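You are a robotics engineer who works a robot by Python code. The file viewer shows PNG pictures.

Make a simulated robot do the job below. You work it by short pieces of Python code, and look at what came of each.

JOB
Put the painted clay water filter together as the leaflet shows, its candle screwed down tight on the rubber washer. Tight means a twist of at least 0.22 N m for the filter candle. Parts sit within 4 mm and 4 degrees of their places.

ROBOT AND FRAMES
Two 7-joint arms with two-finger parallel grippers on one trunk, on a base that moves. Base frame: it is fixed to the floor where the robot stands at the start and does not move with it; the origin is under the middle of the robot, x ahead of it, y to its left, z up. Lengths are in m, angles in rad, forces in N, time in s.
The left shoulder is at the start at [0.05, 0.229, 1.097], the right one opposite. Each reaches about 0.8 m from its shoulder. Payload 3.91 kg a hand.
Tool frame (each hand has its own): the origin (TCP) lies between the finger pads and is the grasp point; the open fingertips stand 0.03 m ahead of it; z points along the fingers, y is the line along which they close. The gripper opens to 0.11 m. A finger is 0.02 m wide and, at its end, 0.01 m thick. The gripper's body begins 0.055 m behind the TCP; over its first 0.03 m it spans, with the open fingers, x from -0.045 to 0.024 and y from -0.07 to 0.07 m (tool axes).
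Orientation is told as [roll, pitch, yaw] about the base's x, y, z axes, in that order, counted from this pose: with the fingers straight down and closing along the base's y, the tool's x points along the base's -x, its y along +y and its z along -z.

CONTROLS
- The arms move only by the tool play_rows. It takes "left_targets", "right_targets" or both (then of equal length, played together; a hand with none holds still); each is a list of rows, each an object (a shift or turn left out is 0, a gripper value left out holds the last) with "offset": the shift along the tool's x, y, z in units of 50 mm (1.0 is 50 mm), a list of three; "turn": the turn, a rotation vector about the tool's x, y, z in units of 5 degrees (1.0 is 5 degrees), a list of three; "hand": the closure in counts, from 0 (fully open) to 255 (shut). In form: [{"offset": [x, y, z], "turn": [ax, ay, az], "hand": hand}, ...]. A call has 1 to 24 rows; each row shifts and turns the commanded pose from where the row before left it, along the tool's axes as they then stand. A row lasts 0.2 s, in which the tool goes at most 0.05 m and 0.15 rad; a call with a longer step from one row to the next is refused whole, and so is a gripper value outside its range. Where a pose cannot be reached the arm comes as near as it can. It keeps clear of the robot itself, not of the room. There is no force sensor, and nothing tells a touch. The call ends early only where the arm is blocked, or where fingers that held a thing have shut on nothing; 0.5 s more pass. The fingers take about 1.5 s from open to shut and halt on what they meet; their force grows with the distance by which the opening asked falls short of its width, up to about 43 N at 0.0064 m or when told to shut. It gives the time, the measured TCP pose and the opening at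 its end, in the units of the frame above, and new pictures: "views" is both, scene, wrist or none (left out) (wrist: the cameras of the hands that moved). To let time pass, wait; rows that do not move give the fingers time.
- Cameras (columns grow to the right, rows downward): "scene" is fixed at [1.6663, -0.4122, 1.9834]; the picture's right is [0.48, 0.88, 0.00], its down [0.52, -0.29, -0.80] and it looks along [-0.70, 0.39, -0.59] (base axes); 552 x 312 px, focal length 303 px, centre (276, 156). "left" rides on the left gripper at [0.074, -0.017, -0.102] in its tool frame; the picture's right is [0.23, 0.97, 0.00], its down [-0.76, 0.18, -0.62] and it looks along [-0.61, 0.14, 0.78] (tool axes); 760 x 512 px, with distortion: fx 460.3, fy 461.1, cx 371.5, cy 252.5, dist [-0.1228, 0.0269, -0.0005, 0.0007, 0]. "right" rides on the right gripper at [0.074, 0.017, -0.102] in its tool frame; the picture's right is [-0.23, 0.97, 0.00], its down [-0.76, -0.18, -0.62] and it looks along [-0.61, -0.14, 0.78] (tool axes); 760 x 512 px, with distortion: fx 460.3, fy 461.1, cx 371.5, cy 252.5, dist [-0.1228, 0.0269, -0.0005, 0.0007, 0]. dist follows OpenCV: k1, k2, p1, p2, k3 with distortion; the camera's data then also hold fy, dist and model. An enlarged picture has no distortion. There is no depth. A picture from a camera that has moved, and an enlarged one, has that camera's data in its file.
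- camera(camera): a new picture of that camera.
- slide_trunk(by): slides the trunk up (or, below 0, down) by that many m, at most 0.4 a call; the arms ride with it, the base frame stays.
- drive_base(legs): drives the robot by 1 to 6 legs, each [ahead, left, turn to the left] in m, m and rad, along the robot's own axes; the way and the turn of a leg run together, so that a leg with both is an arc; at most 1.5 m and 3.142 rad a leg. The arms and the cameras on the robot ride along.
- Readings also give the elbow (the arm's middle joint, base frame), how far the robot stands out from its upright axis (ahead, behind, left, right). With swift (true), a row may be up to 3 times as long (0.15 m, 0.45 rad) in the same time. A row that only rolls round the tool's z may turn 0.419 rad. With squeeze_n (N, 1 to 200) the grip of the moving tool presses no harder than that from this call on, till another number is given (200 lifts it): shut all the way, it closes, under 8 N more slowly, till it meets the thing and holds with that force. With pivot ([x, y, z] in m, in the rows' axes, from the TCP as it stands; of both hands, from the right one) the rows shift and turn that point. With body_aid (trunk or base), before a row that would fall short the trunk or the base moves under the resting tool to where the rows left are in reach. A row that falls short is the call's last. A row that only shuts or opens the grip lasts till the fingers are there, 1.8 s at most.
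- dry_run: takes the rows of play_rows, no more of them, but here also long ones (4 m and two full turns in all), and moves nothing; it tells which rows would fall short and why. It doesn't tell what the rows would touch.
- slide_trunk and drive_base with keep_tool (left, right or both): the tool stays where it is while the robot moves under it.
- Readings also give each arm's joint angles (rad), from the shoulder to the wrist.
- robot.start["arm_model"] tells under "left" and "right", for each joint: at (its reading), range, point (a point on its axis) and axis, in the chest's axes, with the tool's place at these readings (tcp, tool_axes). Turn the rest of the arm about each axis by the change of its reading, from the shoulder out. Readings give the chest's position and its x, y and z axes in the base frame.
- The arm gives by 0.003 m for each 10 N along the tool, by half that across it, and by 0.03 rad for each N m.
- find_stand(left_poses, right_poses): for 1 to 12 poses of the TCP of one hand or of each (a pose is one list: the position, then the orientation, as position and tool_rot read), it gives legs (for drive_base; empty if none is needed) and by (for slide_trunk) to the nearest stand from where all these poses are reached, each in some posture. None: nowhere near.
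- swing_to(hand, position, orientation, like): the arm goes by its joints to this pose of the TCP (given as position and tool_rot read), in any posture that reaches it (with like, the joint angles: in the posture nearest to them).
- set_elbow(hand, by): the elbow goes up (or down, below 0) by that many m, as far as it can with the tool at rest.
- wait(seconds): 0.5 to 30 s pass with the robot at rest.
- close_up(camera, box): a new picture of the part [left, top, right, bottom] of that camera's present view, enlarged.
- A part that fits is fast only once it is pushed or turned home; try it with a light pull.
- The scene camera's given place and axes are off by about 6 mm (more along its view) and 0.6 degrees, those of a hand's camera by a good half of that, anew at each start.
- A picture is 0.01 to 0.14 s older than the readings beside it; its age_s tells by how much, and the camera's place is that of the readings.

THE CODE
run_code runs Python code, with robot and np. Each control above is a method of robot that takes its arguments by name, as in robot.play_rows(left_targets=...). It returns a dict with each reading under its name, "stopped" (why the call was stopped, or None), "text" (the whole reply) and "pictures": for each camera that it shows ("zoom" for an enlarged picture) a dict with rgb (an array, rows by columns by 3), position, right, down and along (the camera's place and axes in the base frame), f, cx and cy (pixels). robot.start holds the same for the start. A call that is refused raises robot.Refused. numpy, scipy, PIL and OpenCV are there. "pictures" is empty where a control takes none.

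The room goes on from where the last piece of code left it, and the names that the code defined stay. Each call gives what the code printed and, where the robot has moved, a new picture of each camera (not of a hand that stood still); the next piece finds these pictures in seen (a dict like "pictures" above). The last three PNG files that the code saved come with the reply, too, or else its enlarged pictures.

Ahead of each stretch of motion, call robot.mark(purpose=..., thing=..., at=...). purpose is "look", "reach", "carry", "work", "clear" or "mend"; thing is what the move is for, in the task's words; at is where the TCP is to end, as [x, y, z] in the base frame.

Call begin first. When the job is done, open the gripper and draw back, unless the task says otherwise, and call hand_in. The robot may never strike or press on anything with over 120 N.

Request:
begin()

```text
The code runs in /workdir/runs/start0.
time: 0.0
left_position: [0.3024, 0.1804, 1.1633]
left_tool_rot: [0.0, 0.0, 0.0]
left_grip_width: 0.11
left_joint angles: [-0.25, 2.431, 0.92, 2.0, -0.618, 1.587, -2.18]
left_elbow: [0.1222, 0.4167, 1.333]
right_position: [0.3291, -0.1232, 1.2072]
right_tool_rot: [0.0, 0.0, -0.001]
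right_grip_width: 0.11
right_joint angles: [2.19, 0.578, -1.312, 1.74, -0.895, 2.011, -1.751]
right_elbow: [0.2638, -0.3796, 1.2559]
trunk travel left (down, up): [-0.317, 0.186]
robot x, y, heading: [0.0034, -0.0024, -0.006]
stands out: [0.375, 0.295, 0.49, 0.448]
chest position: [0.0013, -0.0005, 1.0974]
chest axes: [[1.0, 0.0, 0.0], [0.0, 1.0, 0.0], [0.0, 0.0, 1.0]]
at 0 s; pictures: scene, right, left
```

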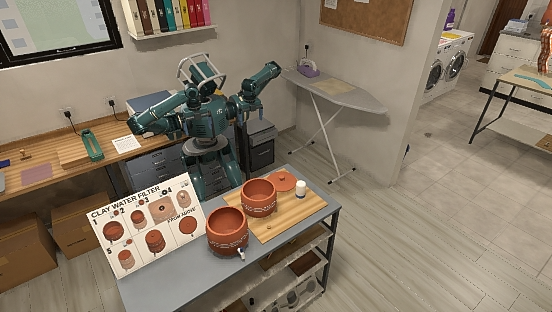

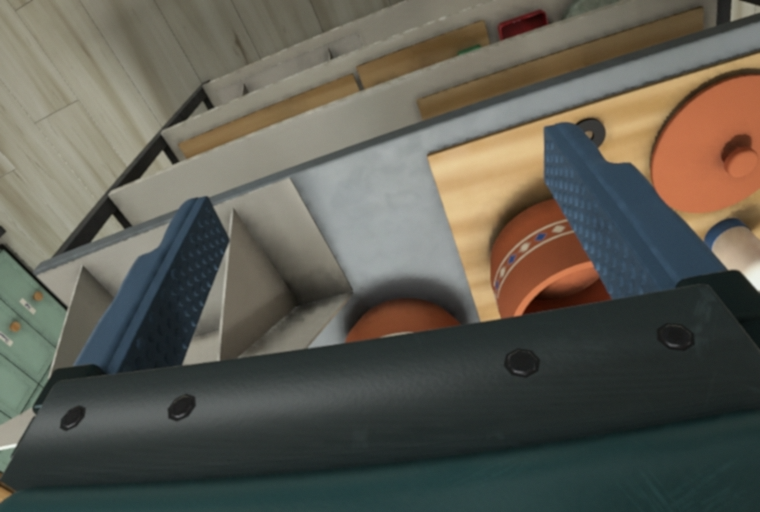

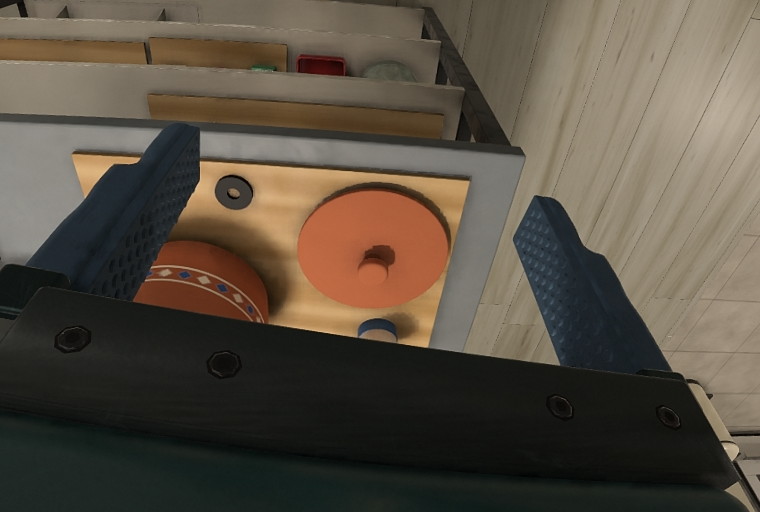

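```python
from PIL import Image
import json
print(robot.start.keys())
print(robot.start['arm_model'])
r=robot.close_up(camera='scene',box=[80,165,215,285]); Image.fromarray(r['pictures']['zoom']['rgb']).save('a.png'); print(r['text'], r['pictures']['zoom']['rgb'].shape)
r=robot.close_up(camera='scene',box=[195,160,345,270]); Image.fromarray(r['pictures']['zoom']['rgb']).save('b.png')
```

```text
dict_keys(['stopped', 'text', 'time', 'left_position', 'left_tool_rot', 'left_grip_width', 'left_joint angles', 'left_elbow', 'right_position', 'right_tool_rot', 'right_grip_width', 'right_joint angles', 'right_elbow', 'trunk travel left (down, up)', 'robot x, y, heading', 'stands out', 'chest position', 'chest axes', 'pictures', 'arm_model'])
{'left': {'at': [-0.24906, 2.43177, 0.92031, 2.0005, -0.61715, 1.58563, -2.17957], 'range': [[-1.15192, 2.96706], [-0.40143, 2.56563], [-2.56563, 2.56563], [0.03491, 2.51327], [-2.86234, 2.86234], [-2.00713, 2.00713], [-3.00197, 3.00197]], 'point': [[0.05, 0.1646, 0.0], [0.05, 0.229, 0.0], [0.0674, 0.2896, 0.0684], [0.1223, 0.4189, 0.2349], [0.1865, 0.347, 0.2527], [0.3032, 0.1797, 0.2557], [0.3032, 0.1797, 0.2007]], 'axis': [[0.0, -1.0, 0.0], [0.9691, 0.0, -0.2466], [-0.187, -0.6516, -0.7351], [0.6739, 0.4594, -0.5787], [-0.5719, 0.8202, -0.0149], [0.8203, 0.5719, 0.0], [0.0, -0.0001, 1.0]], 'slides': [False, False, False, False, False, False, False], 'tcp': [0.3032, 0.1797, 0.0657], 'tool_axes': [[-1.0, 0.0, 0.0], [0.0, 1.0, 0.0001], [0.0, 0.0001, -1.0]]}, 'right': {'at': [2.19004, 0.57788, -1.31231, 1.73992, -0.89466, 2.00992, -1.75109], 'range': [[-1.15192, 2.96706], [-0.40143, 2.56563], [-2.56563, 2.56563], [0.03491, 2.51327], [-2.86234, 2.86234], [-2.00713, 2.00713], [-3.00197, 3.00197]], 'point': [[0.05, -0.1646, 0.0], [0.05, -0.229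, 0.0], [0.1134, -0.2798, 0.0452], [0.2671, -0.3821, 0.161], [0.2971, -0.3047, 0.2132], [0.3303, -0.1231, 0.3], [0.3303, -0.1231, 0.245]], 'axis': [[0.0, -1.0, 0.0], [0.5804, 0.0, -0.8143], [0.6821, -0.5462, 0.4861], [-0.6748, -0.2141, 0.7063], [0.1628, 0.8902, 0.4255], [-0.9837, 0.1796, 0.0007], [-0.0006, 0.0005, -1.0]], 'slides': [False, False, False, False, False, False, False], 'tcp': [0.3302, -0.123, 0.11], 'tool_axes': [[-1.0, 0.0003, 0.0006], [0.0003, 1.0, 0.0005], [-0.0006, 0.0005, -1.0]]}}
2.60 times; it has an f, cx and cy of its own (312, 552, 3)
at 0 s; pictures: a.png, b.png
```

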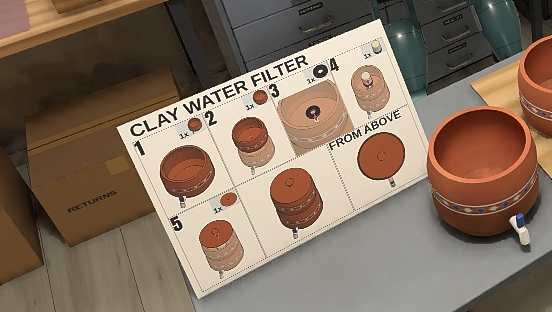

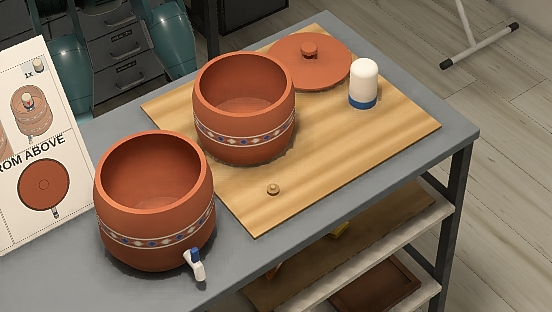

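```python
def zoom(cam,box,name=None,scale=2):
    r=robot.close_up(camera=cam,box=box); p=r['pictures']['zoom']
    if name:
        im=Image.fromarray(p['rgb']); im=im.resize((im.width*scale,im.height*scale),Image.LANCZOS); im.save(name)
    return p
z1=zoom('scene',[85,192,155,244],'a.png')
z2=zoom('scene',[135,172,205,224],'b.png')
z3=zoom('scene',[100,222,205,282],'c.png')
```

```text
at 0 s; pictures: a.png, b.png, c.png
```

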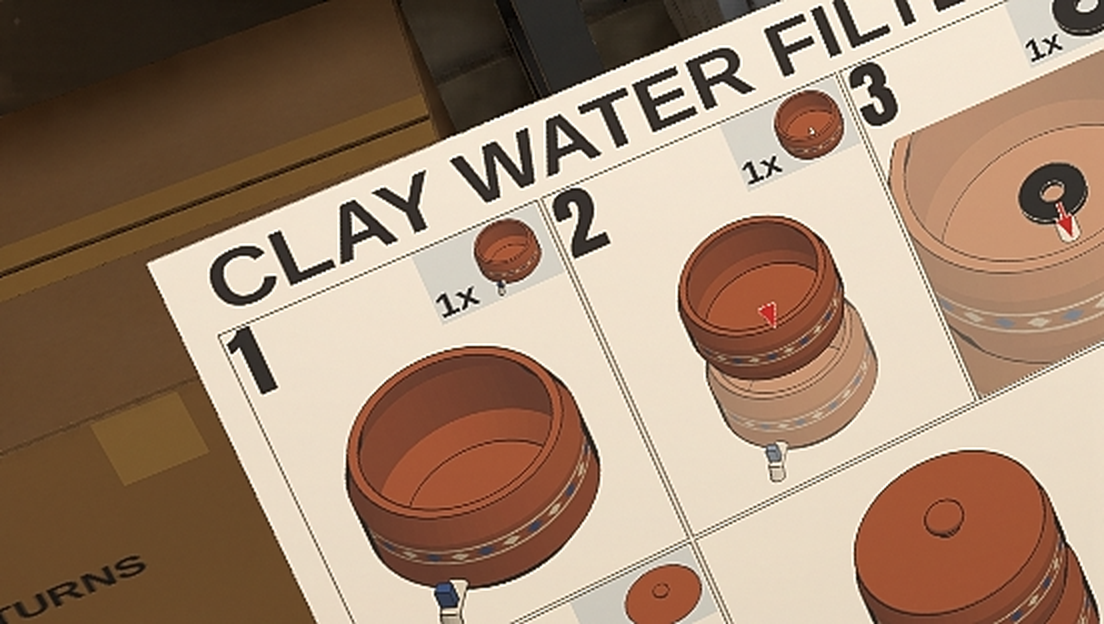

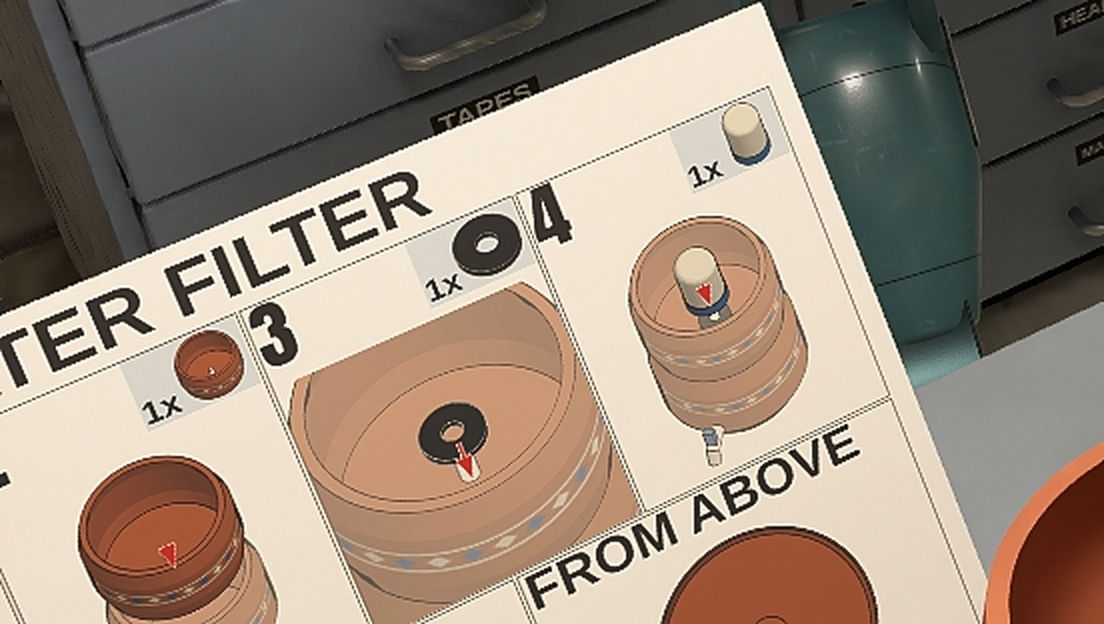

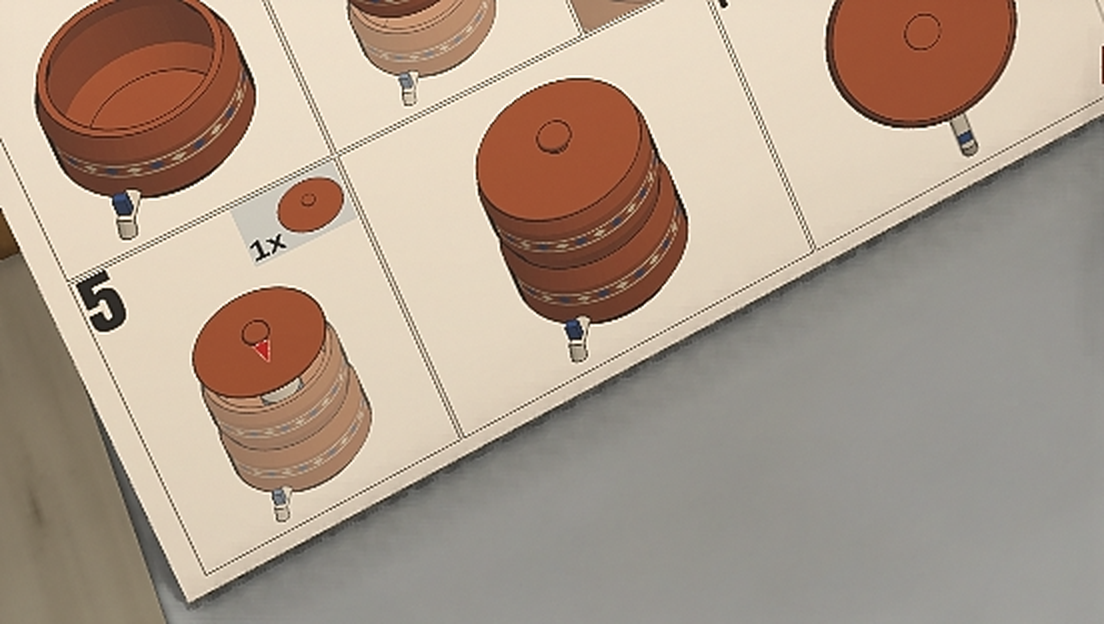

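```python
zs1=zoom('scene',[195,195,287,263],'a.png')
zs2=zoom('scene',[232,165,324,225],'b.png')
zl1=zoom('left',[170,150,297,235],'c.png',scale=1)
for k in ['scene','left','right']:
    p=robot.start['pictures'][k]; print(k,{a:b for a,b in p.items() if a!='rgb'})
print({a:b for a,b in zl1.items() if a!='rgb'})
```

```text
scene {'position': array([ 1.6663, -0.4122,  1.9834]), 'right': array([0.4813, 0.8765, 0.    ]), 'down': array([ 0.5209, -0.286 , -0.8043]), 'along': array([-0.705 ,  0.3871, -0.5943]), 'f': 302.7, 'cx': 276.0, 'cy': 156.0, 'age_s': 0.101}
left {'position': array([0.2294, 0.1618, 1.2649]), 'right': array([-0.2271,  0.9738,  0.    ]), 'down': array([0.7616, 0.1776, 0.6233]), 'along': array([ 0.607 ,  0.1416, -0.782 ]), 'f': 460.3, 'cx': 371.5, 'cy': 252.5, 'fy': 461.1, 'dist': array([-0.1228,  0.0269, -0.0005,  0.0007,  0.    ]), 'model': 'radial', 'age_s': 0.028}
right {'position': array([ 0.257 , -0.1071,  1.3104]), 'right': array([ 2.274e-01,  9.738e-01, -7.000e-04]), 'down': array([ 0.7634, -0.1778,  0.621 ]), 'along': array([ 0.6045, -0.1418, -0.7839]), 'f': 460.3, 'cx': 371.5, 'cy': 252.5, 'fy': 461.1, 'dist': array([-0.1228,  0.0269, -0.0005,  0.0007,  0.    ]), 'model': 'radial', 'age_s': 0.031}
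{'position': array([0.2294, 0.1618, 1.2649]), 'right': array([-0.2271,  0.9738,  0.    ]), 'down': array([0.7616, 0.1776, 0.6233]), 'along': array([ 0.607 ,  0.1416, -0.782 ]), 'f': 2630.0, 'cx': 1187.4, 'cy': 606.7, 'age_s': 0.028}
at 0 s; pictures: a.png, b.png, c.png
```

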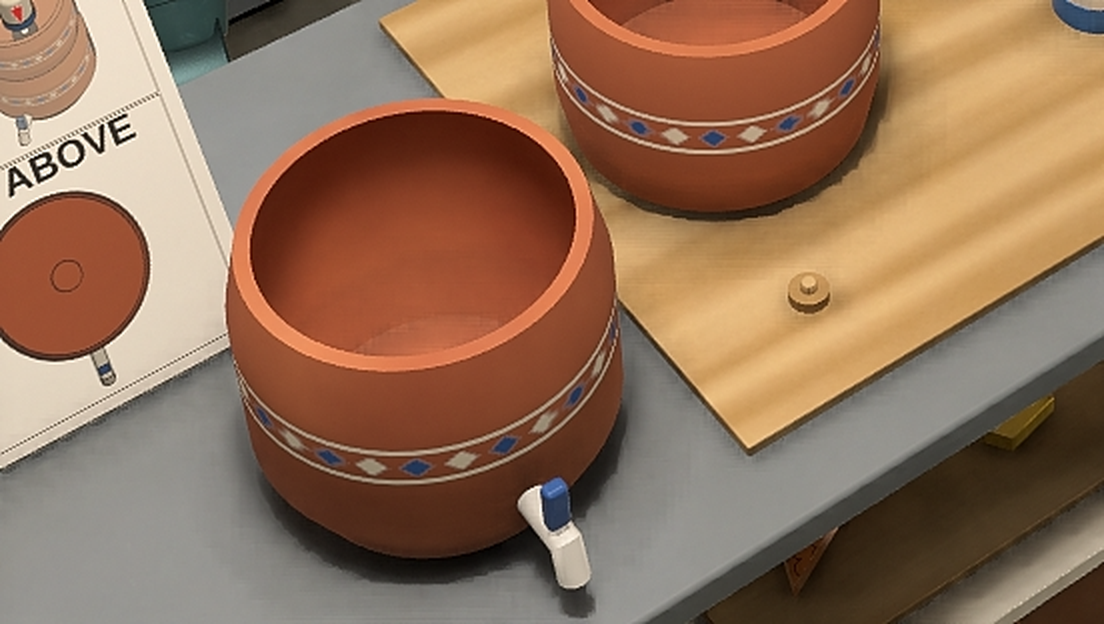

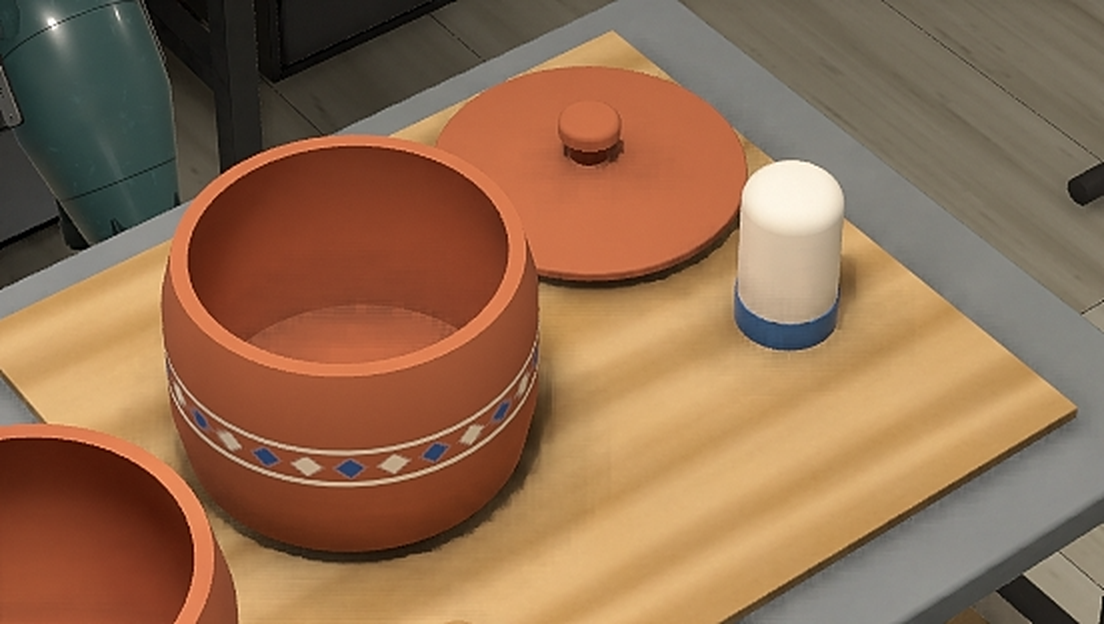

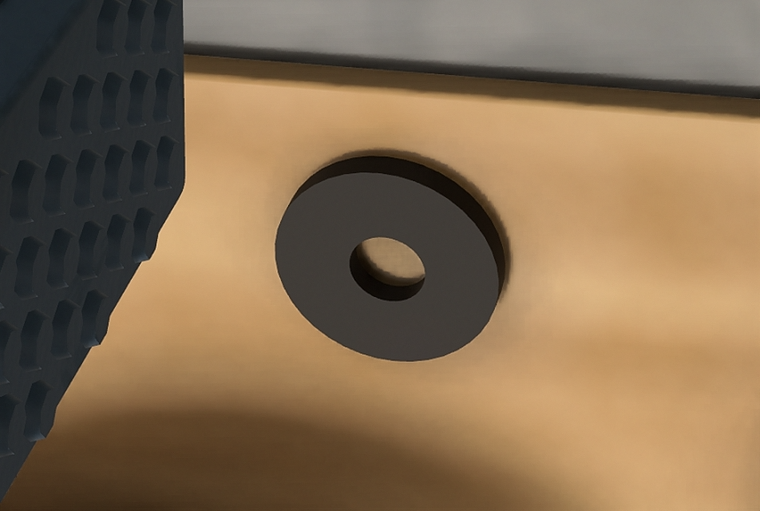

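```python
import cv2
from scipy.spatial.transform import Rotation as Rot
from scipy.optimize import least_squares
from PIL import ImageDraw
def axes(p):
    M=np.array([p['right'],p['down'],p['along']]).T
    U,_,Vt=np.linalg.svd(M); return U@Vt
def Kof(p): return np.array([[p['f'],0,p['cx']],[0,p.get('fy',p['f']),p['cy']],[0,0,1.]])
def ray(p,u,v):
    if 'dist' in p and p['dist'] is not None:
        n=cv2.undistortPointsIter(np.array([[[u,v]]],float),Kof(p),np.array(p['dist']),None,None,(3,50,1e-10))[0,0]
    else: n=np.array([(u-p['cx'])/p['f'],(v-p['cy'])/p.get('fy',p['f'])])
    d=axes(p)@np.array([n[0],n[1],1.]); return np.array(p['position']),d/np.linalg.norm(d)
def proj(p,X):
    X=np.atleast_2d(np.array(X,float)); c=(X-np.array(p['position']))@axes(p)
    d=np.array(p['dist']) if ('dist' in p and p['dist'] is not None) else np.zeros(5)
    return cv2.projectPoints(c,np.zeros(3),np.zeros(3),Kof(p),d)[0][:,0]
def onz(p,u,v,z):
    o,d=ray(p,u,v); return o+d*(z-o[2])/d[2]
def tri(*obs):
    A=np.zeros((3,3));b=np.zeros(3);rs=[ray(*o) for o in obs]
    for o,d in rs:
        P=np.eye(3)-np.outer(d,d);A+=P;b+=P@o
    X=np.linalg.solve(A,b)
    return X,[float(np.linalg.norm((np.eye(3)-np.outer(d,d))@(X-o))) for o,d in rs]
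np.set_printoptions(precision=4,suppress=True)
S0=robot.start['pictures']
zl2=zoom('left',[280,140,560,328],'a.png',scale=1)
zl3=zoom('left',[40,130,320,318],'b.png',scale=1)
zr1=zoom('right',[400,100,720,316],'c.png',scale=1)
print(tri((S0['left'],470,178),(zs2,306,15.5)))
print(tri((S0['left'],73,152),(zs1,190,10),(S0['right'],428,154)))
print(tri((S0['left'],73,152),(S0['right'],428,154)))
print('knob',tri((S0['left'],372,272),(zs2,295,60),(S0['right'],742,163)))
print('washer',tri((S0['left'],233,192),(S0['right'],588,134)))
```

```text
(array([0.4381, 0.3165, 0.8394]), [0.0007615767450230546, 0.000761576745023136])
(array([ 0.4976, -0.099 ,  0.8407]), [0.0007650498548673029, 0.00044255875991597955, 0.0008855477292854575])
(array([ 0.4967, -0.0984,  0.8423]), [0.0006575875827013628, 0.0006575875827014598])
knob (array([0.5509, 0.2367, 0.8879]), [0.002093327438314078, 0.00042686247534776584, 0.0022473386760736122])
washer (array([0.5043, 0.0762, 0.8518]), [0.00015923314458108425, 0.00015923314458117383])
at 0 s; pictures: a.png, b.png, c.png
```

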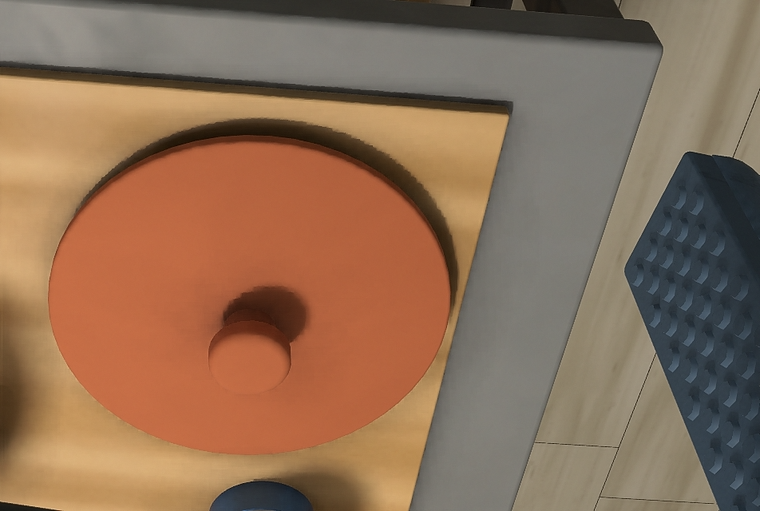

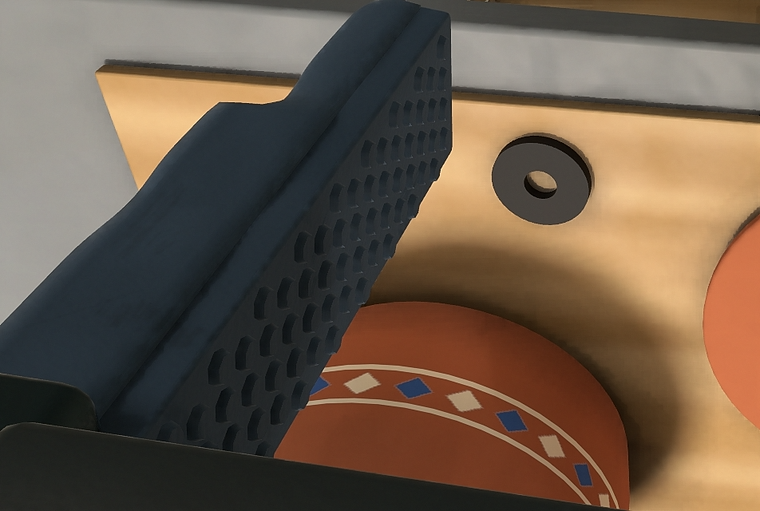

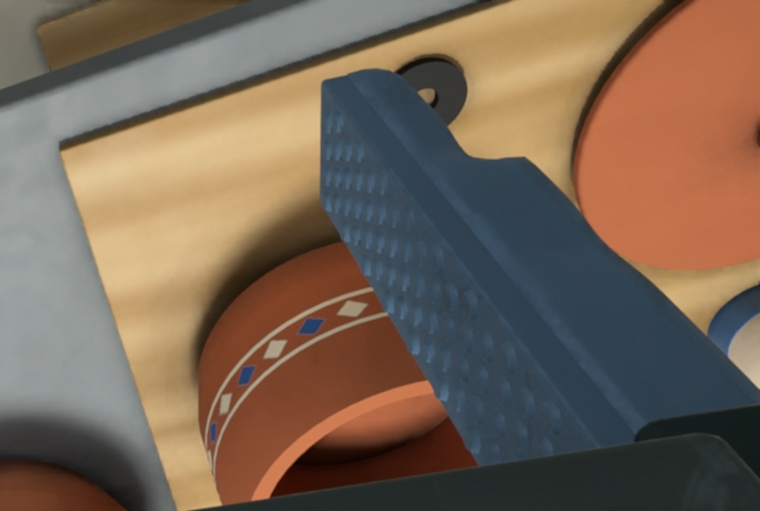

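```python
from scipy.ndimage import map_coordinates, gaussian_filter
def circ(c,r,n=120,a0=0,a1=2*np.pi,N=None):
    a=np.linspace(a0,a1,n,endpoint=False)
    if N is None: e1=np.array([1,0,0.]);e2=np.array([0,1,0.])
    else:
        N=np.array(N)/np.linalg.norm(N); e2=np.cross(N,[1,0,0]);e2/=np.linalg.norm(e2);e1=np.cross(e2,N)
    return np.array(c)+r*(np.outer(np.cos(a),e1)+np.outer(np.sin(a),e2))
def fitcirc_z(p,pts,z):
    P=np.array([onz(p,u,v,z)[:2] for u,v in pts])
    A=np.c_[2*P,np.ones(len(P))];s=np.linalg.lstsq(A,(P**2).sum(1),rcond=None)[0]
    r=np.sqrt(s[2]+s[0]**2+s[1]**2)
    f=least_squares(lambda q:np.hypot(P[:,0]-q[0],P[:,1]-q[1])-q[2],[s[0],s[1],r],loss='soft_l1',f_scale=0.0004)
    return np.array([f.x[0],f.x[1],z]),f.x[2],np.std(f.fun)
def edges(p,P3,w=4,sig=0.7,thr=4,closed=True):
    uv=proj(p,P3); im=gaussian_filter(p['rgb'].astype(float),(sig,sig,0))
    t=np.gradient(uv,axis=0); n=np.c_[t[:,1],-t[:,0]]; n/=np.linalg.norm(n,axis=1)[:,None]
    s=np.arange(-w,w+.01,.2); out=[]
    H,W=im.shape[:2]
    for q,m in zip(uv,n):
        L=q+np.outer(s,m)
        if L.min()<1 or L[:,0].max()>W-2 or L[:,1].max()>H-2: continue
        v=np.stack([map_coordinates(im[...,k],[L[:,1],L[:,0]],order=1) for k in range(3)],1)
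        g=np.linalg.norm(gaussian_filter(v,(2,0),order=(1,0),mode='nearest'),axis=1)/.2
        i=g.argmax()
        if g[i]>thr and 0<i<len(s)-1: out.append(L[i])
    return np.array(out)
def show(p,name,curves=[],pts=[],scale=2,crop=None):
    im=Image.fromarray(p['rgb']); im=im.resize((im.width*scale,im.height*scale),Image.LANCZOS); d=ImageDraw.Draw(im)
    cols=['lime','cyan','yellow','magenta','white','red']
    for i,C in enumerate(curves):
        for u,v in (proj(p,C)+.5)*scale-.5: d.ellipse([u-1,v-1,u+1,v+1],fill=cols[i%6])
    for i,Q in enumerate(pts):
        for u,v in (np.array(Q)+.5)*scale-.5: d.ellipse([u-1,v-1,u+1,v+1],fill='blue')
    if crop: im=im.crop([c*scale for c in crop])
    im.save(name)
h=lambda L:[(u/2,v/2) for u,v in L]
up_in=h([(355,146),(188,262),(510,250),(345,364),(240,175),(470,185),(470,325),(230,332)])
up_out=h([(355,134),(170,262),(527,250),(345,376)])
lo_in=h([(440,111),(250,248),(577,215),(385,356)])
lo_out=h([(440,98),(232,255),(593,215),(385,371)])
for z in [0.95,0.96,0.97,0.98,0.99]:
    print(z,'up in',fitcirc_z(zs2,up_in,z),'out',fitcirc_z(zs2,up_out,z))
    print('   right: ',[round(np.linalg.norm(onz(zr1,u,v,z)-fitcirc_z(zs2,up_out,z)[0]),4) for u,v in [(253,495),(290,441),(350,401),(425,381)]])
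    print('   lo in',fitcirc_z(zs1,lo_in,z),'out',fitcirc_z(zs1,lo_out,z))
```

```text
0.95 up in (array([0.6425, 0.05  , 0.95  ]), np.float64(0.0771007300446682), np.float64(0.0011586305153399835)) out (array([0.6418, 0.0502, 0.95  ]), np.float64(0.08549889511365487), np.float64(0.00024413720099247238))
   right:  [np.float64(0.0862), np.float64(0.0681), np.float64(0.0537), np.float64(0.0434)]
   lo in (array([ 0.7536, -0.1659,  0.95  ]), np.float64(0.07843355812192204), np.float64(0.00042997833765539683)) out (array([ 0.7531, -0.1661,  0.95  ]), np.float64(0.08694950264234914), np.float64(9.837001735277733e-05))
0.96 up in (array([0.6524, 0.0455, 0.96  ]), np.float64(0.07635477546556607), np.float64(0.0011471794065316036)) out (array([0.6517, 0.0458, 0.96  ]), np.float64(0.084671536072327), np.float64(0.00024177385372398002))
   right:  [np.float64(0.0824), np.float64(0.0744), np.float64(0.0684), np.float64(0.0627)]
   lo in (array([ 0.7624, -0.1683,  0.96  ]), np.float64(0.07767455843748584), np.float64(0.0004258122920998464)) out (array([ 0.762 , -0.1685,  0.96  ]), np.float64(0.086108110023148), np.float64(9.741810037157234e-05))
0.97 up in (array([0.6623, 0.041 , 0.97  ]), np.float64(0.07560881998500414), np.float64(0.0011357273324563788)) out (array([0.6616, 0.0413, 0.97  ]), np.float64(0.0838441771887528), np.float64(0.0002394105487803094))
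   right:  [np.float64(0.0839), np.float64(0.0851), np.float64(0.0851), np.float64(0.0821)]
   lo in (array([ 0.7713, -0.1707,  0.97  ]), np.float64(0.07691555939699356), np.float64(0.00042164649610061363)) out (array([ 0.7708, -0.1709,  0.97  ]), np.float64(0.08526671740743429), np.float64(9.64661838948295e-05))
0.98 up in (array([0.6722, 0.0365, 0.98  ]), np.float64(0.07486286356065537), np.float64(0.0011242743021870542)) out (array([0.6715, 0.0368, 0.98  ]), np.float64(0.08301681845905876), np.float64(0.00023704728494257515))
   right:  [np.float64(0.0905), np.float64(0.0988), np.float64(0.1029), np.float64(0.1015)]
   lo in (array([ 0.7801, -0.173 ,  0.98  ]), np.float64(0.07615656098339704), np.float64(0.00041748094263422715)) out (array([ 0.7797, -0.1733,  0.98  ]), np.float64(0.0844253247951437), np.float64(9.55142679084255e-05))
0.99 up in (array([0.6821, 0.0321, 0.99  ]), np.float64(0.07411690614755258), np.float64(0.0011128203257883987)) out (array([0.6814, 0.0323, 0.99  ]), np.float64(0.08218945987943987), np.float64(0.000234684061011554))
   right:  [np.float64(0.1012), np.float64(0.1145), np.float64(0.1211), np.float64(0.1209)]
   lo in (array([ 0.7889, -0.1754,  0.99  ]), np.float64(0.07539756317976758), np.float64(0.0004133156247181302)) out (array([ 0.7885, -0.1757,  0.99  ]), np.float64(0.08358393218622838), np.float64(9.456235239748582e-05))
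at 0 s; pictures: none, as the robot has not moved
```

```python
def refine(p,c,r,w=2.5,it=2,a0=0,a1=2*np.pi,thr=4):
    for _ in range(it):
        e=edges(p,circ(c,r,120,a0,a1),w=w,thr=thr); c,r,s=fitcirc_z(p,e,c[2])
    return c,r,s,e
ui=refine(zs2,[.662,.041,.97],.0756); uo=refine(zs2,[.6616,.0413,.97],.0838)
print(ui[:3],uo[:3])
def fit_coax(p,pts,cxy,z0,r0):
    def f(q): return [np.linalg.norm(onz(p,u,v,q[0])[:2]-cxy)-q[1] for u,v in pts]
    s=least_squares(f,[z0,r0]); return s.x,np.std(s.fun)
cu=ui[0][:2]
print('band up',fit_coax(zs2,h([(167,358),(200,405),(265,441),(350,453),(440,436),(505,395),(535,350)]),cu,.92,.09))
print('band lo',fit_coax(zs2,h([(172,398),(205,440),(265,472),(350,485),(440,469),(505,427),(533,390)]),cu,.91,.09))
print('floor',fit_coax(zs2,h([(248,343),(300,315),(370,305),(420,312),(458,330)]),cu,.87,.07))
# silhouette: for each ray, distance to axis as function of z -> lower envelope is the profile
def envelope(p,pts,cxy,zs):
    return np.array([[np.linalg.norm(onz(p,u,v,z)[:2]-cxy) for u,v in pts] for z in zs])
zs=np.arange(.83,.975,.01)
E=envelope(zs2,h([(168,255),(162,310),(165,370),(178,440),(260,535),(350,551),(440,532),(500,485),(525,435),(538,370),(538,300),(530,255)]),cu,zs)
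for z,e in zip(zs,E): print(round(z,3),e.min().round(4),e.argmin())
show(zs2,'a.png',[circ(ui[0],ui[1]),circ(uo[0],uo[1]),circ([*cu,.841],.07)])
for zl in [.96,.97,.975,.98,.985,.99]:
    c0=fitcirc_z(zs1,lo_in,zl); li=refine(zs1,c0[0],c0[1]); c0=fitcirc_z(zs1,lo_out,zl); lo=refine(zs1,c0[0],c0[1])
    zs=np.arange(.83,.9,.01)
    print(zl,li[:3],lo[1],envelope(zs1,h([(410,558),(320,535),(260,470),(600,450)]),li[0][:2],zs).min(1),envelope(S0['right'],[(350,332),(375,308),(405,299),(435,305),(455,318)],li[0][:2],zs).min(1))
zr2=zoom('right',[320,255,480,363],'b.png',scale=1)
```

```text
(array([0.6612, 0.0408, 0.97  ]), np.float64(0.07558129187967755), np.float64(0.00017857326362021275)) (array([0.6611, 0.0407, 0.97  ]), np.float64(0.08376969388513629), np.float64(0.0005042581981916731))
band up (array([0.9278, 0.091 ]), np.float64(0.000693241429137687))
band lo (array([0.9077, 0.0919]), np.float64(0.0007440306938068746))
floor (array([0.8646, 0.073 ]), np.float64(0.0008116075849618886))
0.83 0.0616 5
0.84 0.0706 5
0.85 0.0796 5
0.86 0.0848 8
0.87 0.0869 8
0.88 0.0901 8
0.89 0.09 9
0.9 0.0905 9
0.91 0.0906 2
0.92 0.0917 2
0.93 0.0903 10
0.94 0.0893 1
0.95 0.088 11
0.96 0.0864 0
0.97 0.0845 0
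0.96 (array([ 0.7615, -0.1688,  0.96  ]), np.float64(0.07769780042423327), np.float64(0.00022055376528179918)) 0.08611721004020213 [0.0905 0.0945 0.0971 0.0997 0.1029 0.1066 0.1108 0.1153] [0.0395 0.0492 0.0578 0.0651 0.0731 0.0776 0.0832 0.0897]
0.97 (array([ 0.7704, -0.1711,  0.97  ]), np.float64(0.07694011863380353), np.float64(0.00021666082080543274)) 0.08527569381682831 [0.085  0.0892 0.0931 0.0959 0.0985 0.1016 0.1053 0.1094] [0.0485 0.0582 0.0656 0.0733 0.0789 0.0841 0.0904 0.0975]
0.975 (array([ 0.7748, -0.1723,  0.975 ]), np.float64(0.07656041772207495), np.float64(0.0002155918614871949)) 0.08485493673983727 [0.0806 0.0867 0.0904 0.0942 0.0965 0.0993 0.1027 0.1066] [0.053  0.0623 0.0696 0.0775 0.082  0.0876 0.0941 0.1014]
0.98 (array([ 0.7792, -0.1735,  0.98  ]), np.float64(0.07618071760666088), np.float64(0.00021452290148572673)) 0.08443418035455934 [0.0763 0.0832 0.0878 0.0916 0.0947 0.0972 0.1003 0.1039] [0.0575 0.0661 0.0736 0.0803 0.0852 0.0911 0.0979 0.105 ]
0.985 (array([ 0.7836, -0.1747,  0.985 ]), np.float64(0.07580101828869146), np.float64(0.0002134539407766779)) 0.08401342466238121 [0.0719 0.0788 0.0854 0.089  0.093  0.0953 0.098  0.1014] [0.0621 0.07   0.0778 0.0833 0.0886 0.0948 0.1015 0.1077]
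0.99 (array([ 0.788 , -0.1759,  0.99  ]), np.float64(0.07541881163468307), np.float64(0.00021250161246057794)) 0.08359266966462064 [0.0676 0.0745 0.0814 0.0865 0.0902 0.0935 0.096  0.099 ] [0.0666 0.074  0.0818 0.0864 0.092  0.0984 0.1041 0.1106]
at 0 s; pictures: a.png, b.png
```

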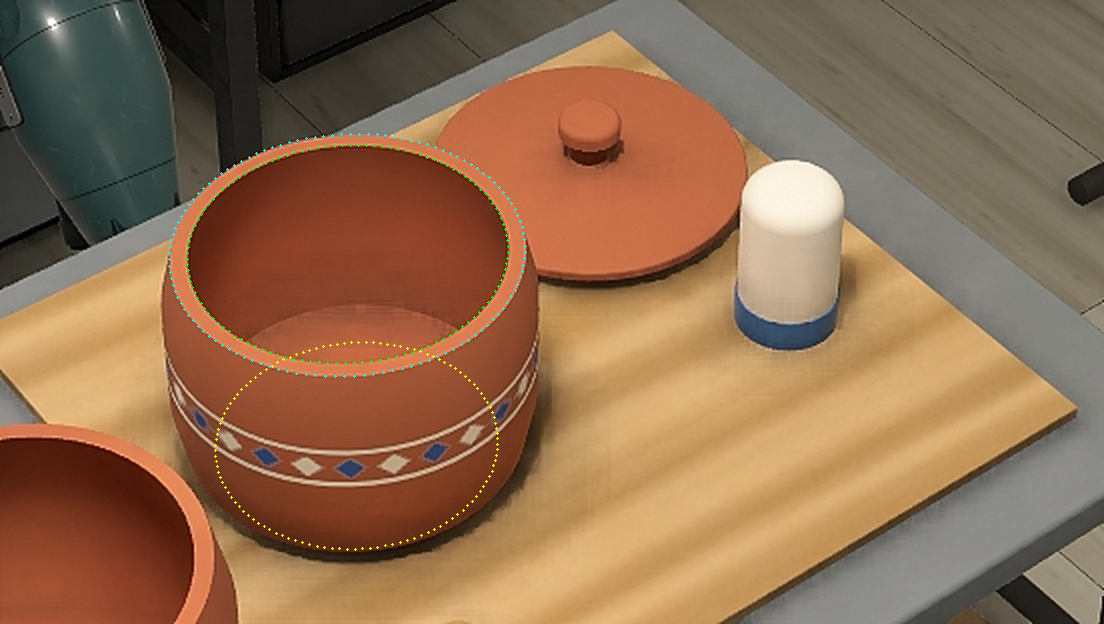

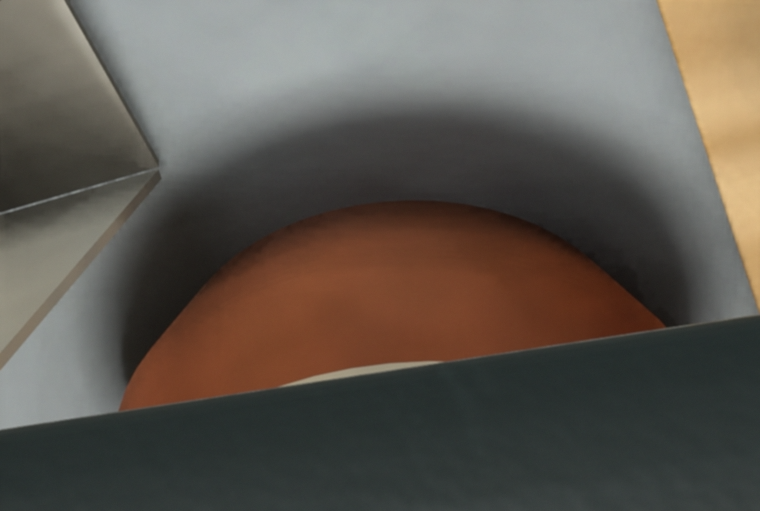

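```python
zs3=zoom('scene',[110,40,330,230],'a.png')
zs4=zoom('scene',[170,130,290,215],'b.png')
zt=0.835
print('table corner',onz(S0['left'],523,154,zt),onz(S0['left'],0,121,zt),onz(S0['right'],300,172,zt),onz(S0['right'],37,270,zt))
print([onz(S0['scene'],u,v,zt) for u,v in [(288,164),(341,206),(170,308)]])
print('candle',onz(zs2,787/2,313/2,.841),'peg',onz(zs1,809/2,297/2,.841))
print('leaflet', tri((S0['right'],354,290),(S0['scene'],214,231.5)), onz(S0['scene'],117,279.5,zt))
for hand in ['left','right']:
  for P in ([[.786,-.176,1.06,0,0,0],[.786,-.176,1.22,0,0,0]],[[.661,.041,.97,0,0,0]],[[.504,.076,.87,0,0,0]],[[.70,.27,.9,0,0,0]]):
    r=robot.find_stand(**{hand+'_poses':P}); print(hand,P,r['text'])
```

```text
table corner [0.4005 0.3629 0.835 ] [ 0.4804 -0.1801  0.835 ] [ 0.4885 -0.2471  0.835 ] [ 0.5448 -0.6761  0.835 ]
[array([0.4123, 0.3608, 0.835 ]), array([0.852 , 0.4219, 0.835 ]), array([ 0.9622, -0.4852,  0.835 ])]
candle [0.6868 0.2773 0.841 ] peg [0.8016 0.0242 0.841 ]
leaflet (array([ 0.6881, -0.224 ,  0.8322]), [0.009404292693703459, 0.009404292693703338]) [ 0.7384 -0.6488  0.835 ]
left [[0.786, -0.176, 1.06, 0, 0, 0], [0.786, -0.176, 1.22, 0, 0, 0]] legs: [[0.15, -0.15, 0.0], [0.0, 0.0, -1.047]]
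by: 0.1
left [[0.661, 0.041, 0.97, 0, 0, 0]] legs: [[0.15, -0.15, 0.0]]
by: 0.0
left [[0.504, 0.076, 0.87, 0, 0, 0]] legs: []
by: 0.0
left [[0.7, 0.27, 0.9, 0, 0, 0]] legs: [[0.075, 0.0, 0.0], [0.0, 0.0, -0.524]]
by: 0.0
right [[0.786, -0.176, 1.06, 0, 0, 0], [0.786, -0.176, 1.22, 0, 0, 0]] legs: [[0.15, -0.15, 0.0], [0.0, 0.0, 1.047]]
by: 0.1
right [[0.661, 0.041, 0.97, 0, 0, 0]] legs: [[0.075, 0.0, 0.0], [0.0, 0.0, 0.524]]
by: 0.0
right [[0.504, 0.076, 0.87, 0, 0, 0]] legs: [[0.075, 0.0, 0.0]]
by: 0.0
right [[0.7, 0.27, 0.9, 0, 0, 0]] legs: [[0.075, 0.3, 0.0], [0.0, 0.0, 0.524]]
by: 0.0
at 0 s; pictures: scene, a.png, b.png
```

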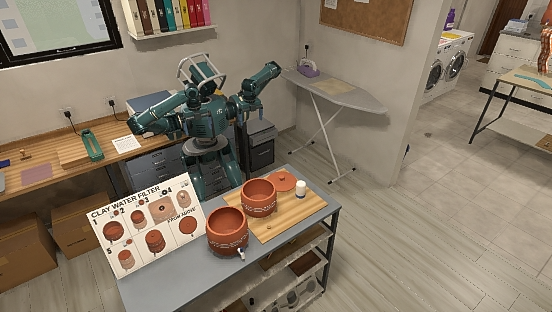

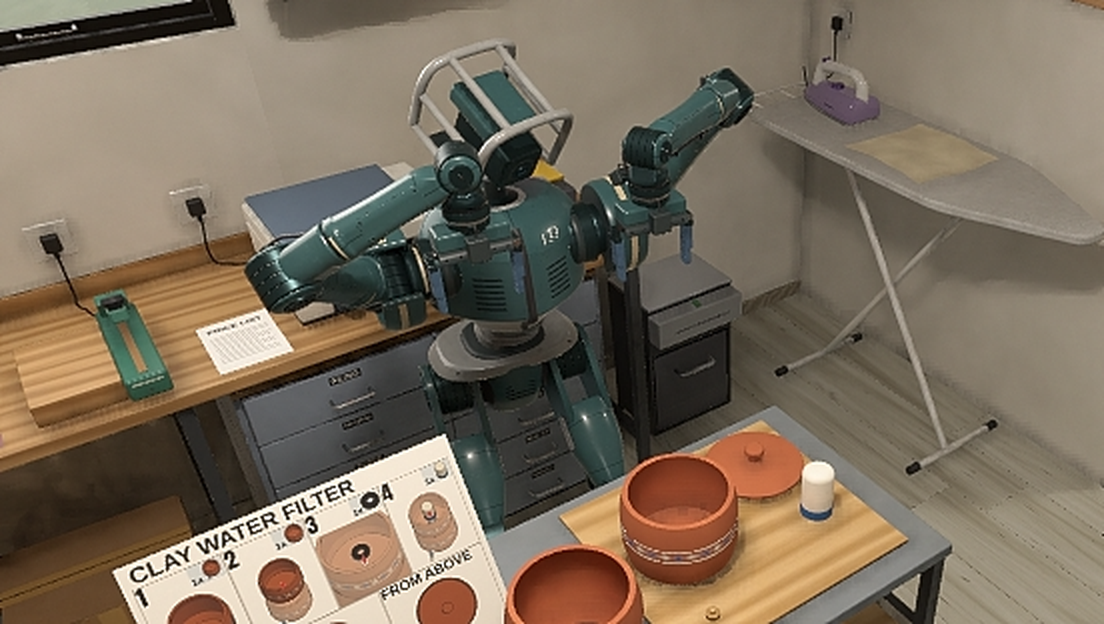

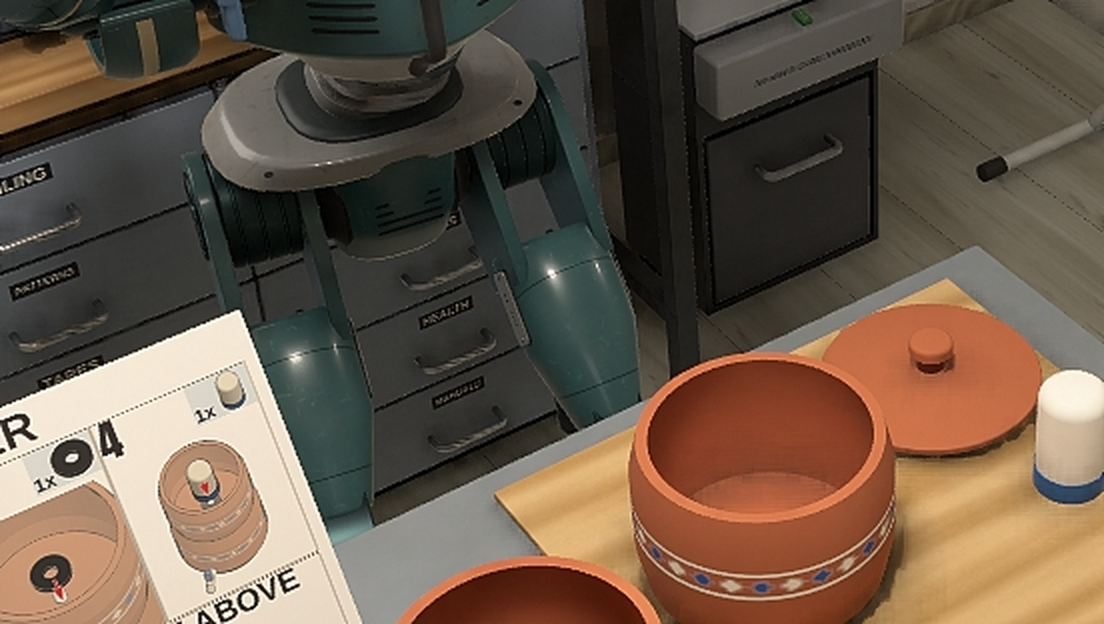

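```python
AM=robot.start['arm_model']
def fk(hand,q,full=False):
    m=AM[hand]; R=np.eye(3); t=np.zeros(3); pts=[]
    for i in range(7):
        a=np.array(m['axis'][i]);p=np.array(m['point'][i]); pts.append(R@p+t)
        Ri=Rot.from_rotvec(a/np.linalg.norm(a)*(q[i]-m['at'][i])).as_matrix()
        t=R@(p-Ri@p)+t; R=R@Ri
    P=R@np.array(m['tcp'])+t; T=R@np.array(m['tool_axes']).T
    return (P,T,pts) if full else (P,T)
R0=np.diag([-1.,1,-1])
def rpy2R(r): return Rot.from_euler('xyz',r).as_matrix()@R0
def R2rpy(R): return Rot.from_matrix(R@R0).as_euler('xyz')
def ik(hand,P,R,q0,stand):
    c,hd=stand; Rc=Rot.from_euler('z',hd).as_matrix(); Pl=Rc.T@(np.array(P)-c); Rl=Rc.T@R
    rg=np.array(AM[hand]['range'])
    def f(q):
        p,T=fk(hand,q); return np.r_[(p-Pl)*10,Rot.from_matrix(Rl.T@T).as_rotvec()*3,0.02*(q-q0)]
    s=least_squares(f,np.clip(q0,rg[:,0]+.031,rg[:,1]-.031),bounds=(rg[:,0]+.03,rg[:,1]-.03))
    return s.x,np.linalg.norm(s.fun[:3])/10,np.linalg.norm(s.fun[3:6])/3
for q4 in [.035,.3,.6,1,1.5,2,2.5]:
    q=np.array(AM['left']['at']);q[3]=q4;pts=fk('left',q,True)[2]; print(q4,np.linalg.norm(pts[5]-pts[1]))
zs5=zoom('scene',[85,160,245,290],'a.png')
print({a:b for a,b in zs5.items() if a!='rgb'})
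print('leaflet bottom corner by right',onz(zr2,160,168,zt),onz(S0['right'],291,180,zt))
```

```text
0.035 0.6105079038634224
0.3 0.6090397492373419
0.6 0.5945051977711018
1 0.554463237758121
1.5 0.47361110280925917
2 0.363335201861933
2.5 0.23052439232587016
{'position': array([ 1.6663, -0.4122,  1.9834]), 'right': array([0.4813, 0.8765, 0.    ]), 'down': array([ 0.5209, -0.286 , -0.8043]), 'along': array([-0.705 ,  0.3871, -0.5943]), 'f': 726.5, 'cx': 542.4, 'cy': -9.6, 'age_s': 0.101}
leaflet bottom corner by right [ 0.6853 -0.2336  0.835 ] [ 0.4961 -0.2608  0.835 ]
at 0 s; pictures: a.png
```

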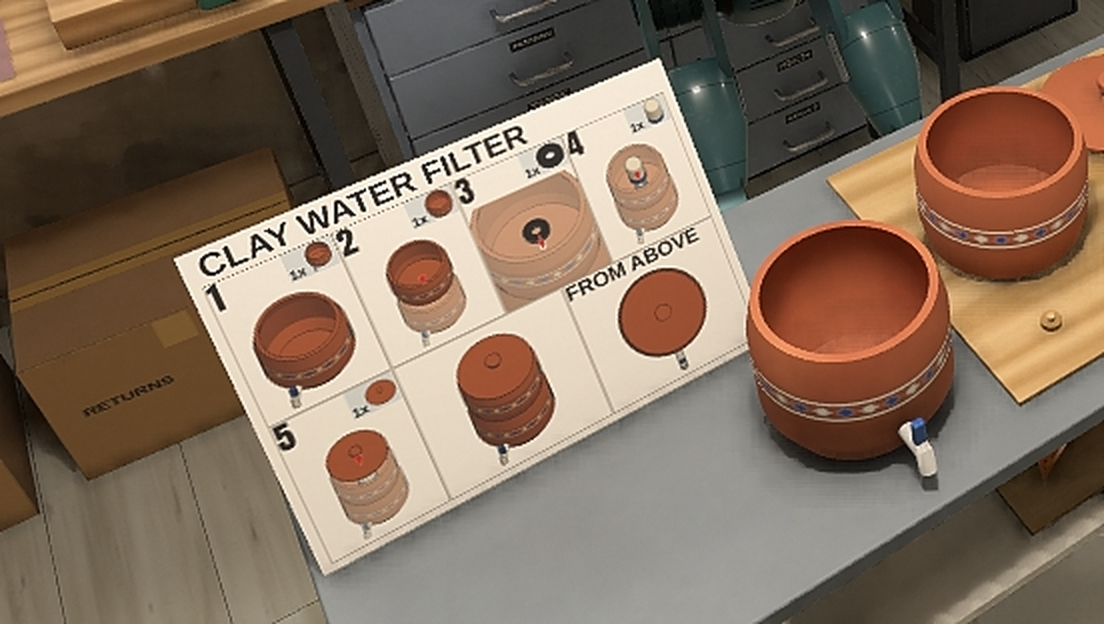

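```python
nT=np.array([np.cos(.146),np.sin(.146),0]); lT=np.array([-nT[1],nT[0],0])
def onplane(p,u,v,P0,N):
    o,d=ray(p,u,v); return o+d*((np.array(P0)-o)@N)/(d@N)
print('leaflet top',onplane(zs5,330,29,[.685,-.234,zt],lT),onplane(zs5,87,129.5,onz(zs5,162,287,zt),lT))
# lid, washer, candle
for z in [.845,.847]:
    w=fitcirc_z(zl1,[(275,250),(370,172),(500,285),(405,361)],z); w=refine(zl1,w[0],w[1],w=4,thr=1); print('washer',w[:3],fitcirc_z(zl1,[(349,263),(380,236),(426,275),(393,301)],z))
for z in [.85,.855,.86,.865]:
    print('lid',fitcirc_z(zl2,[(49,295),(245,138),(451,295),(255,455),(100,396),(400,396)],z),fitcirc_z(zs2,h([(580,66),(747,170),(600,275),(690,247),(470,103),(700,103)]),z))
print('candle base',fitcirc_z(zs2,h([(735,313),(750,338),(787,349),(822,338),(837,313)]),.841))
cb=fitcirc_z(zs2,h([(735,313),(750,338),(787,349),(822,338),(837,313)]),.841)[0]
print('blue top',fit_coax(zs2,h([(737,288),(752,312),(789,323),(825,312),(839,288)]),cb[:2],.86,.026))
zs=np.arange(.9,.96,.005);print(np.c_[zs,envelope(zs2,h([(792,160),(760,168),(742,200),(845,200),(828,170)]),cb[:2],zs)])
A_=np.array([.786,-.1755]);U_=np.array([.6612,.0408])
for dep,lat,hd in [(.22,-.27,.146),(.2,-.27,.146),(.2,-.27,0.0)]:
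    c=nT*dep+lT*lat+[0,0,1.097+.17]; st=(c,hd); print('stand',c,hd)
    q=np.array(AM['left']['at'])
    for nm,P,rp in [('rim',[.661,.125,.96],[.15,0,0]),('rimup',[.661,.125,1.14],[.15,0,0]),('place',[.786,-.09,1.10],[.15,0,0]),('wash',[.5,.076,.872],[0,0,0]),('wup',[*A_,1.17],[0,0,0]),('wdn',[*A_,1.05],[0,0,0]),('cand',[.687,.277,.92],[0,0,0]),('cup',[*A_,1.22],[0,0,0]),('cdn',[*A_,1.08],[0,0,0])]:
        q,e,er=ik('left',P,rpy2R(rp),q,st); print('  ',nm,q.round(2),round(e,4),round(er,3))
```

```text
leaflet top [ 0.5481 -0.2541  1.1127] [ 0.599  -0.6677  1.1029]
washer (array([0.5111, 0.0753, 0.845 ]), np.float64(0.020341206115901917), np.float64(0.00012300823211548962)) (array([0.511 , 0.0754, 0.845 ]), np.float64(0.00699545787693222), np.float64(1.0528556534357608e-05))
washer (array([0.5098, 0.0757, 0.847 ]), np.float64(0.02024407983665386), np.float64(0.00012249091328348419)) (array([0.5097, 0.0758, 0.847 ]), np.float64(0.006962138239520729), np.float64(1.0478408610851594e-05))
lid (array([0.5536, 0.2392, 0.85  ]), np.float64(0.0868718992558962), np.float64(0.0011516130369227631)) (array([0.5462, 0.2386, 0.85  ]), np.float64(0.08523336296639342), np.float64(0.0014794372340278447))
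lid (array([0.5497, 0.2383, 0.855 ]), np.float64(0.08582311880611856), np.float64(0.0011380129104147582)) (array([0.5511, 0.2357, 0.855 ]), np.float64(0.08485637107717679), np.float64(0.0014724308789041318))
lid (array([0.5458, 0.2374, 0.86  ]), np.float64(0.08477439431916764), np.float64(0.0011244038586449782)) (array([0.5561, 0.2328, 0.86  ]), np.float64(0.08447938285517505), np.float64(0.0014654271517733329))
lid (array([0.5419, 0.2364, 0.865 ]), np.float64(0.08372572693501927), np.float64(0.0011107855004744696)) (array([0.561 , 0.2299, 0.865 ]), np.float64(0.0841023983558278), np.float64(0.0014584260784514796))
candle base (array([0.6863, 0.2767, 0.841 ]), np.float64(0.026495814167724913), np.float64(0.00047189351898434717))
blue top (array([0.8593, 0.0263]), np.float64(0.00035073079839972166))
[[0.9    0.053  0.0483 0.0321 0.0363 0.0502]
 [0.905  0.0472 0.043  0.0291 0.0327 0.0448]
 [0.91   0.0415 0.0379 0.0269 0.0296 0.0395]
 [0.915  0.0357 0.0329 0.0257 0.0274 0.0343]
 [0.92   0.0299 0.0282 0.0258 0.0262 0.0294]
 [0.925  0.0242 0.0239 0.027  0.0262 0.0249]
 [0.93   0.0184 0.0205 0.0293 0.0275 0.0209]
 [0.935  0.0127 0.0181 0.0324 0.0297 0.018 ]
 [0.94   0.007  0.0175 0.0361 0.0328 0.0165]
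 [0.945  0.002  0.0186 0.0403 0.0365 0.017 ]
 [0.95   0.0051 0.0214 0.0448 0.0406 0.0193]
 [0.955  0.0107 0.0251 0.0495 0.0451 0.0229]]
stand [ 0.2569 -0.2351  1.267 ] 0.146
   rim [-1.12  2.5   0.49  1.77 -1.42  0.86 -2.38] 0.0 0.0
   rimup [-0.72  2.4   0.6   1.83 -1.17  1.26 -2.57] 0.0 0.0
   place [-1.12  2.54  1.12  1.75 -1.35  1.25 -2.25] 0.1008 0.203
   wash [-1.12  2.54  0.11  2.23 -2.21  0.42 -1.55] 0.0238 0.019
   wup [-1.12  2.54  1.3   1.77 -1.23  1.24 -2.18] 0.1257 0.253
   wdn [-1.12  2.54  1.05  1.86 -1.3   0.98 -2.17] 0.1468 0.26
   cand [-1.12  2.35  0.28  1.48 -1.08  0.68 -2.97] 0.0329 0.091
   cup [-1.12  2.54  1.4   1.73 -1.21  1.35 -2.19] 0.1248 0.258
   cdn [-1.12  2.54  1.11  1.84 -1.28  1.04 -2.17] 0.139 0.256
stand [ 0.2372 -0.238   1.267 ] 0.146
   rim [-1.12  2.54  0.48  1.7  -1.35  0.84 -2.45] 0.005 0.008
   rimup [-0.75  2.46  0.59  1.74 -1.12  1.23 -2.62] 0.0 0.0
   place [-1.12  2.54  1.11  1.72 -1.34  1.23 -2.28] 0.1095 0.219
   wash [-1.12  2.54  0.14  2.18 -2.07  0.41 -1.68] 0.0241 0.019
   wup [-1.12  2.54  1.28  1.74 -1.23  1.23 -2.22] 0.1335 0.267
   wdn [-1.12  2.54  1.04  1.83 -1.29  0.97 -2.2 ] 0.1547 0.272
   cand [-1.12  2.39  0.27  1.45 -1.05  0.67 -2.97] 0.0425 0.111
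   cup [-1.12  2.54  1.39  1.7  -1.22  1.33 -2.22] 0.1325 0.273
   cdn [-1.12  2.54  1.1   1.81 -1.27  1.03 -2.21] 0.1469 0.269
stand [ 0.2372 -0.238   1.267 ] 0.0
   rim [-1.06  2.29  0.43  1.82 -1.5   0.89 -2.36] 0.0 0.0
   rimup [-0.6   2.2   0.5   1.88 -1.26  1.34 -2.54] 0.0 0.0
   place [-1.12  2.54  1.05  1.63 -1.31  1.31 -2.24] 0.0595 0.122
   wash [-1.12  2.43  0.01  2.24 -2.37  0.42 -1.38] 0.0106 0.008
   wup [-1.12  2.54  1.25  1.65 -1.22  1.32 -2.17] 0.0834 0.172
   wdn [-1.12  2.54  0.98  1.75 -1.26  1.02 -2.16] 0.1039 0.189
   cand [-1.12  2.11  0.34  1.44 -1.2   0.78 -2.97] 0.0214 0.072
   cup [-1.12  2.54  1.37  1.6  -1.21  1.45 -2.18] 0.0834 0.175
   cdn [-1.12  2.54  1.05  1.73 -1.25  1.1  -2.16] 0.096 0.182
at 0 s; pictures: none, as the robot has not moved
```

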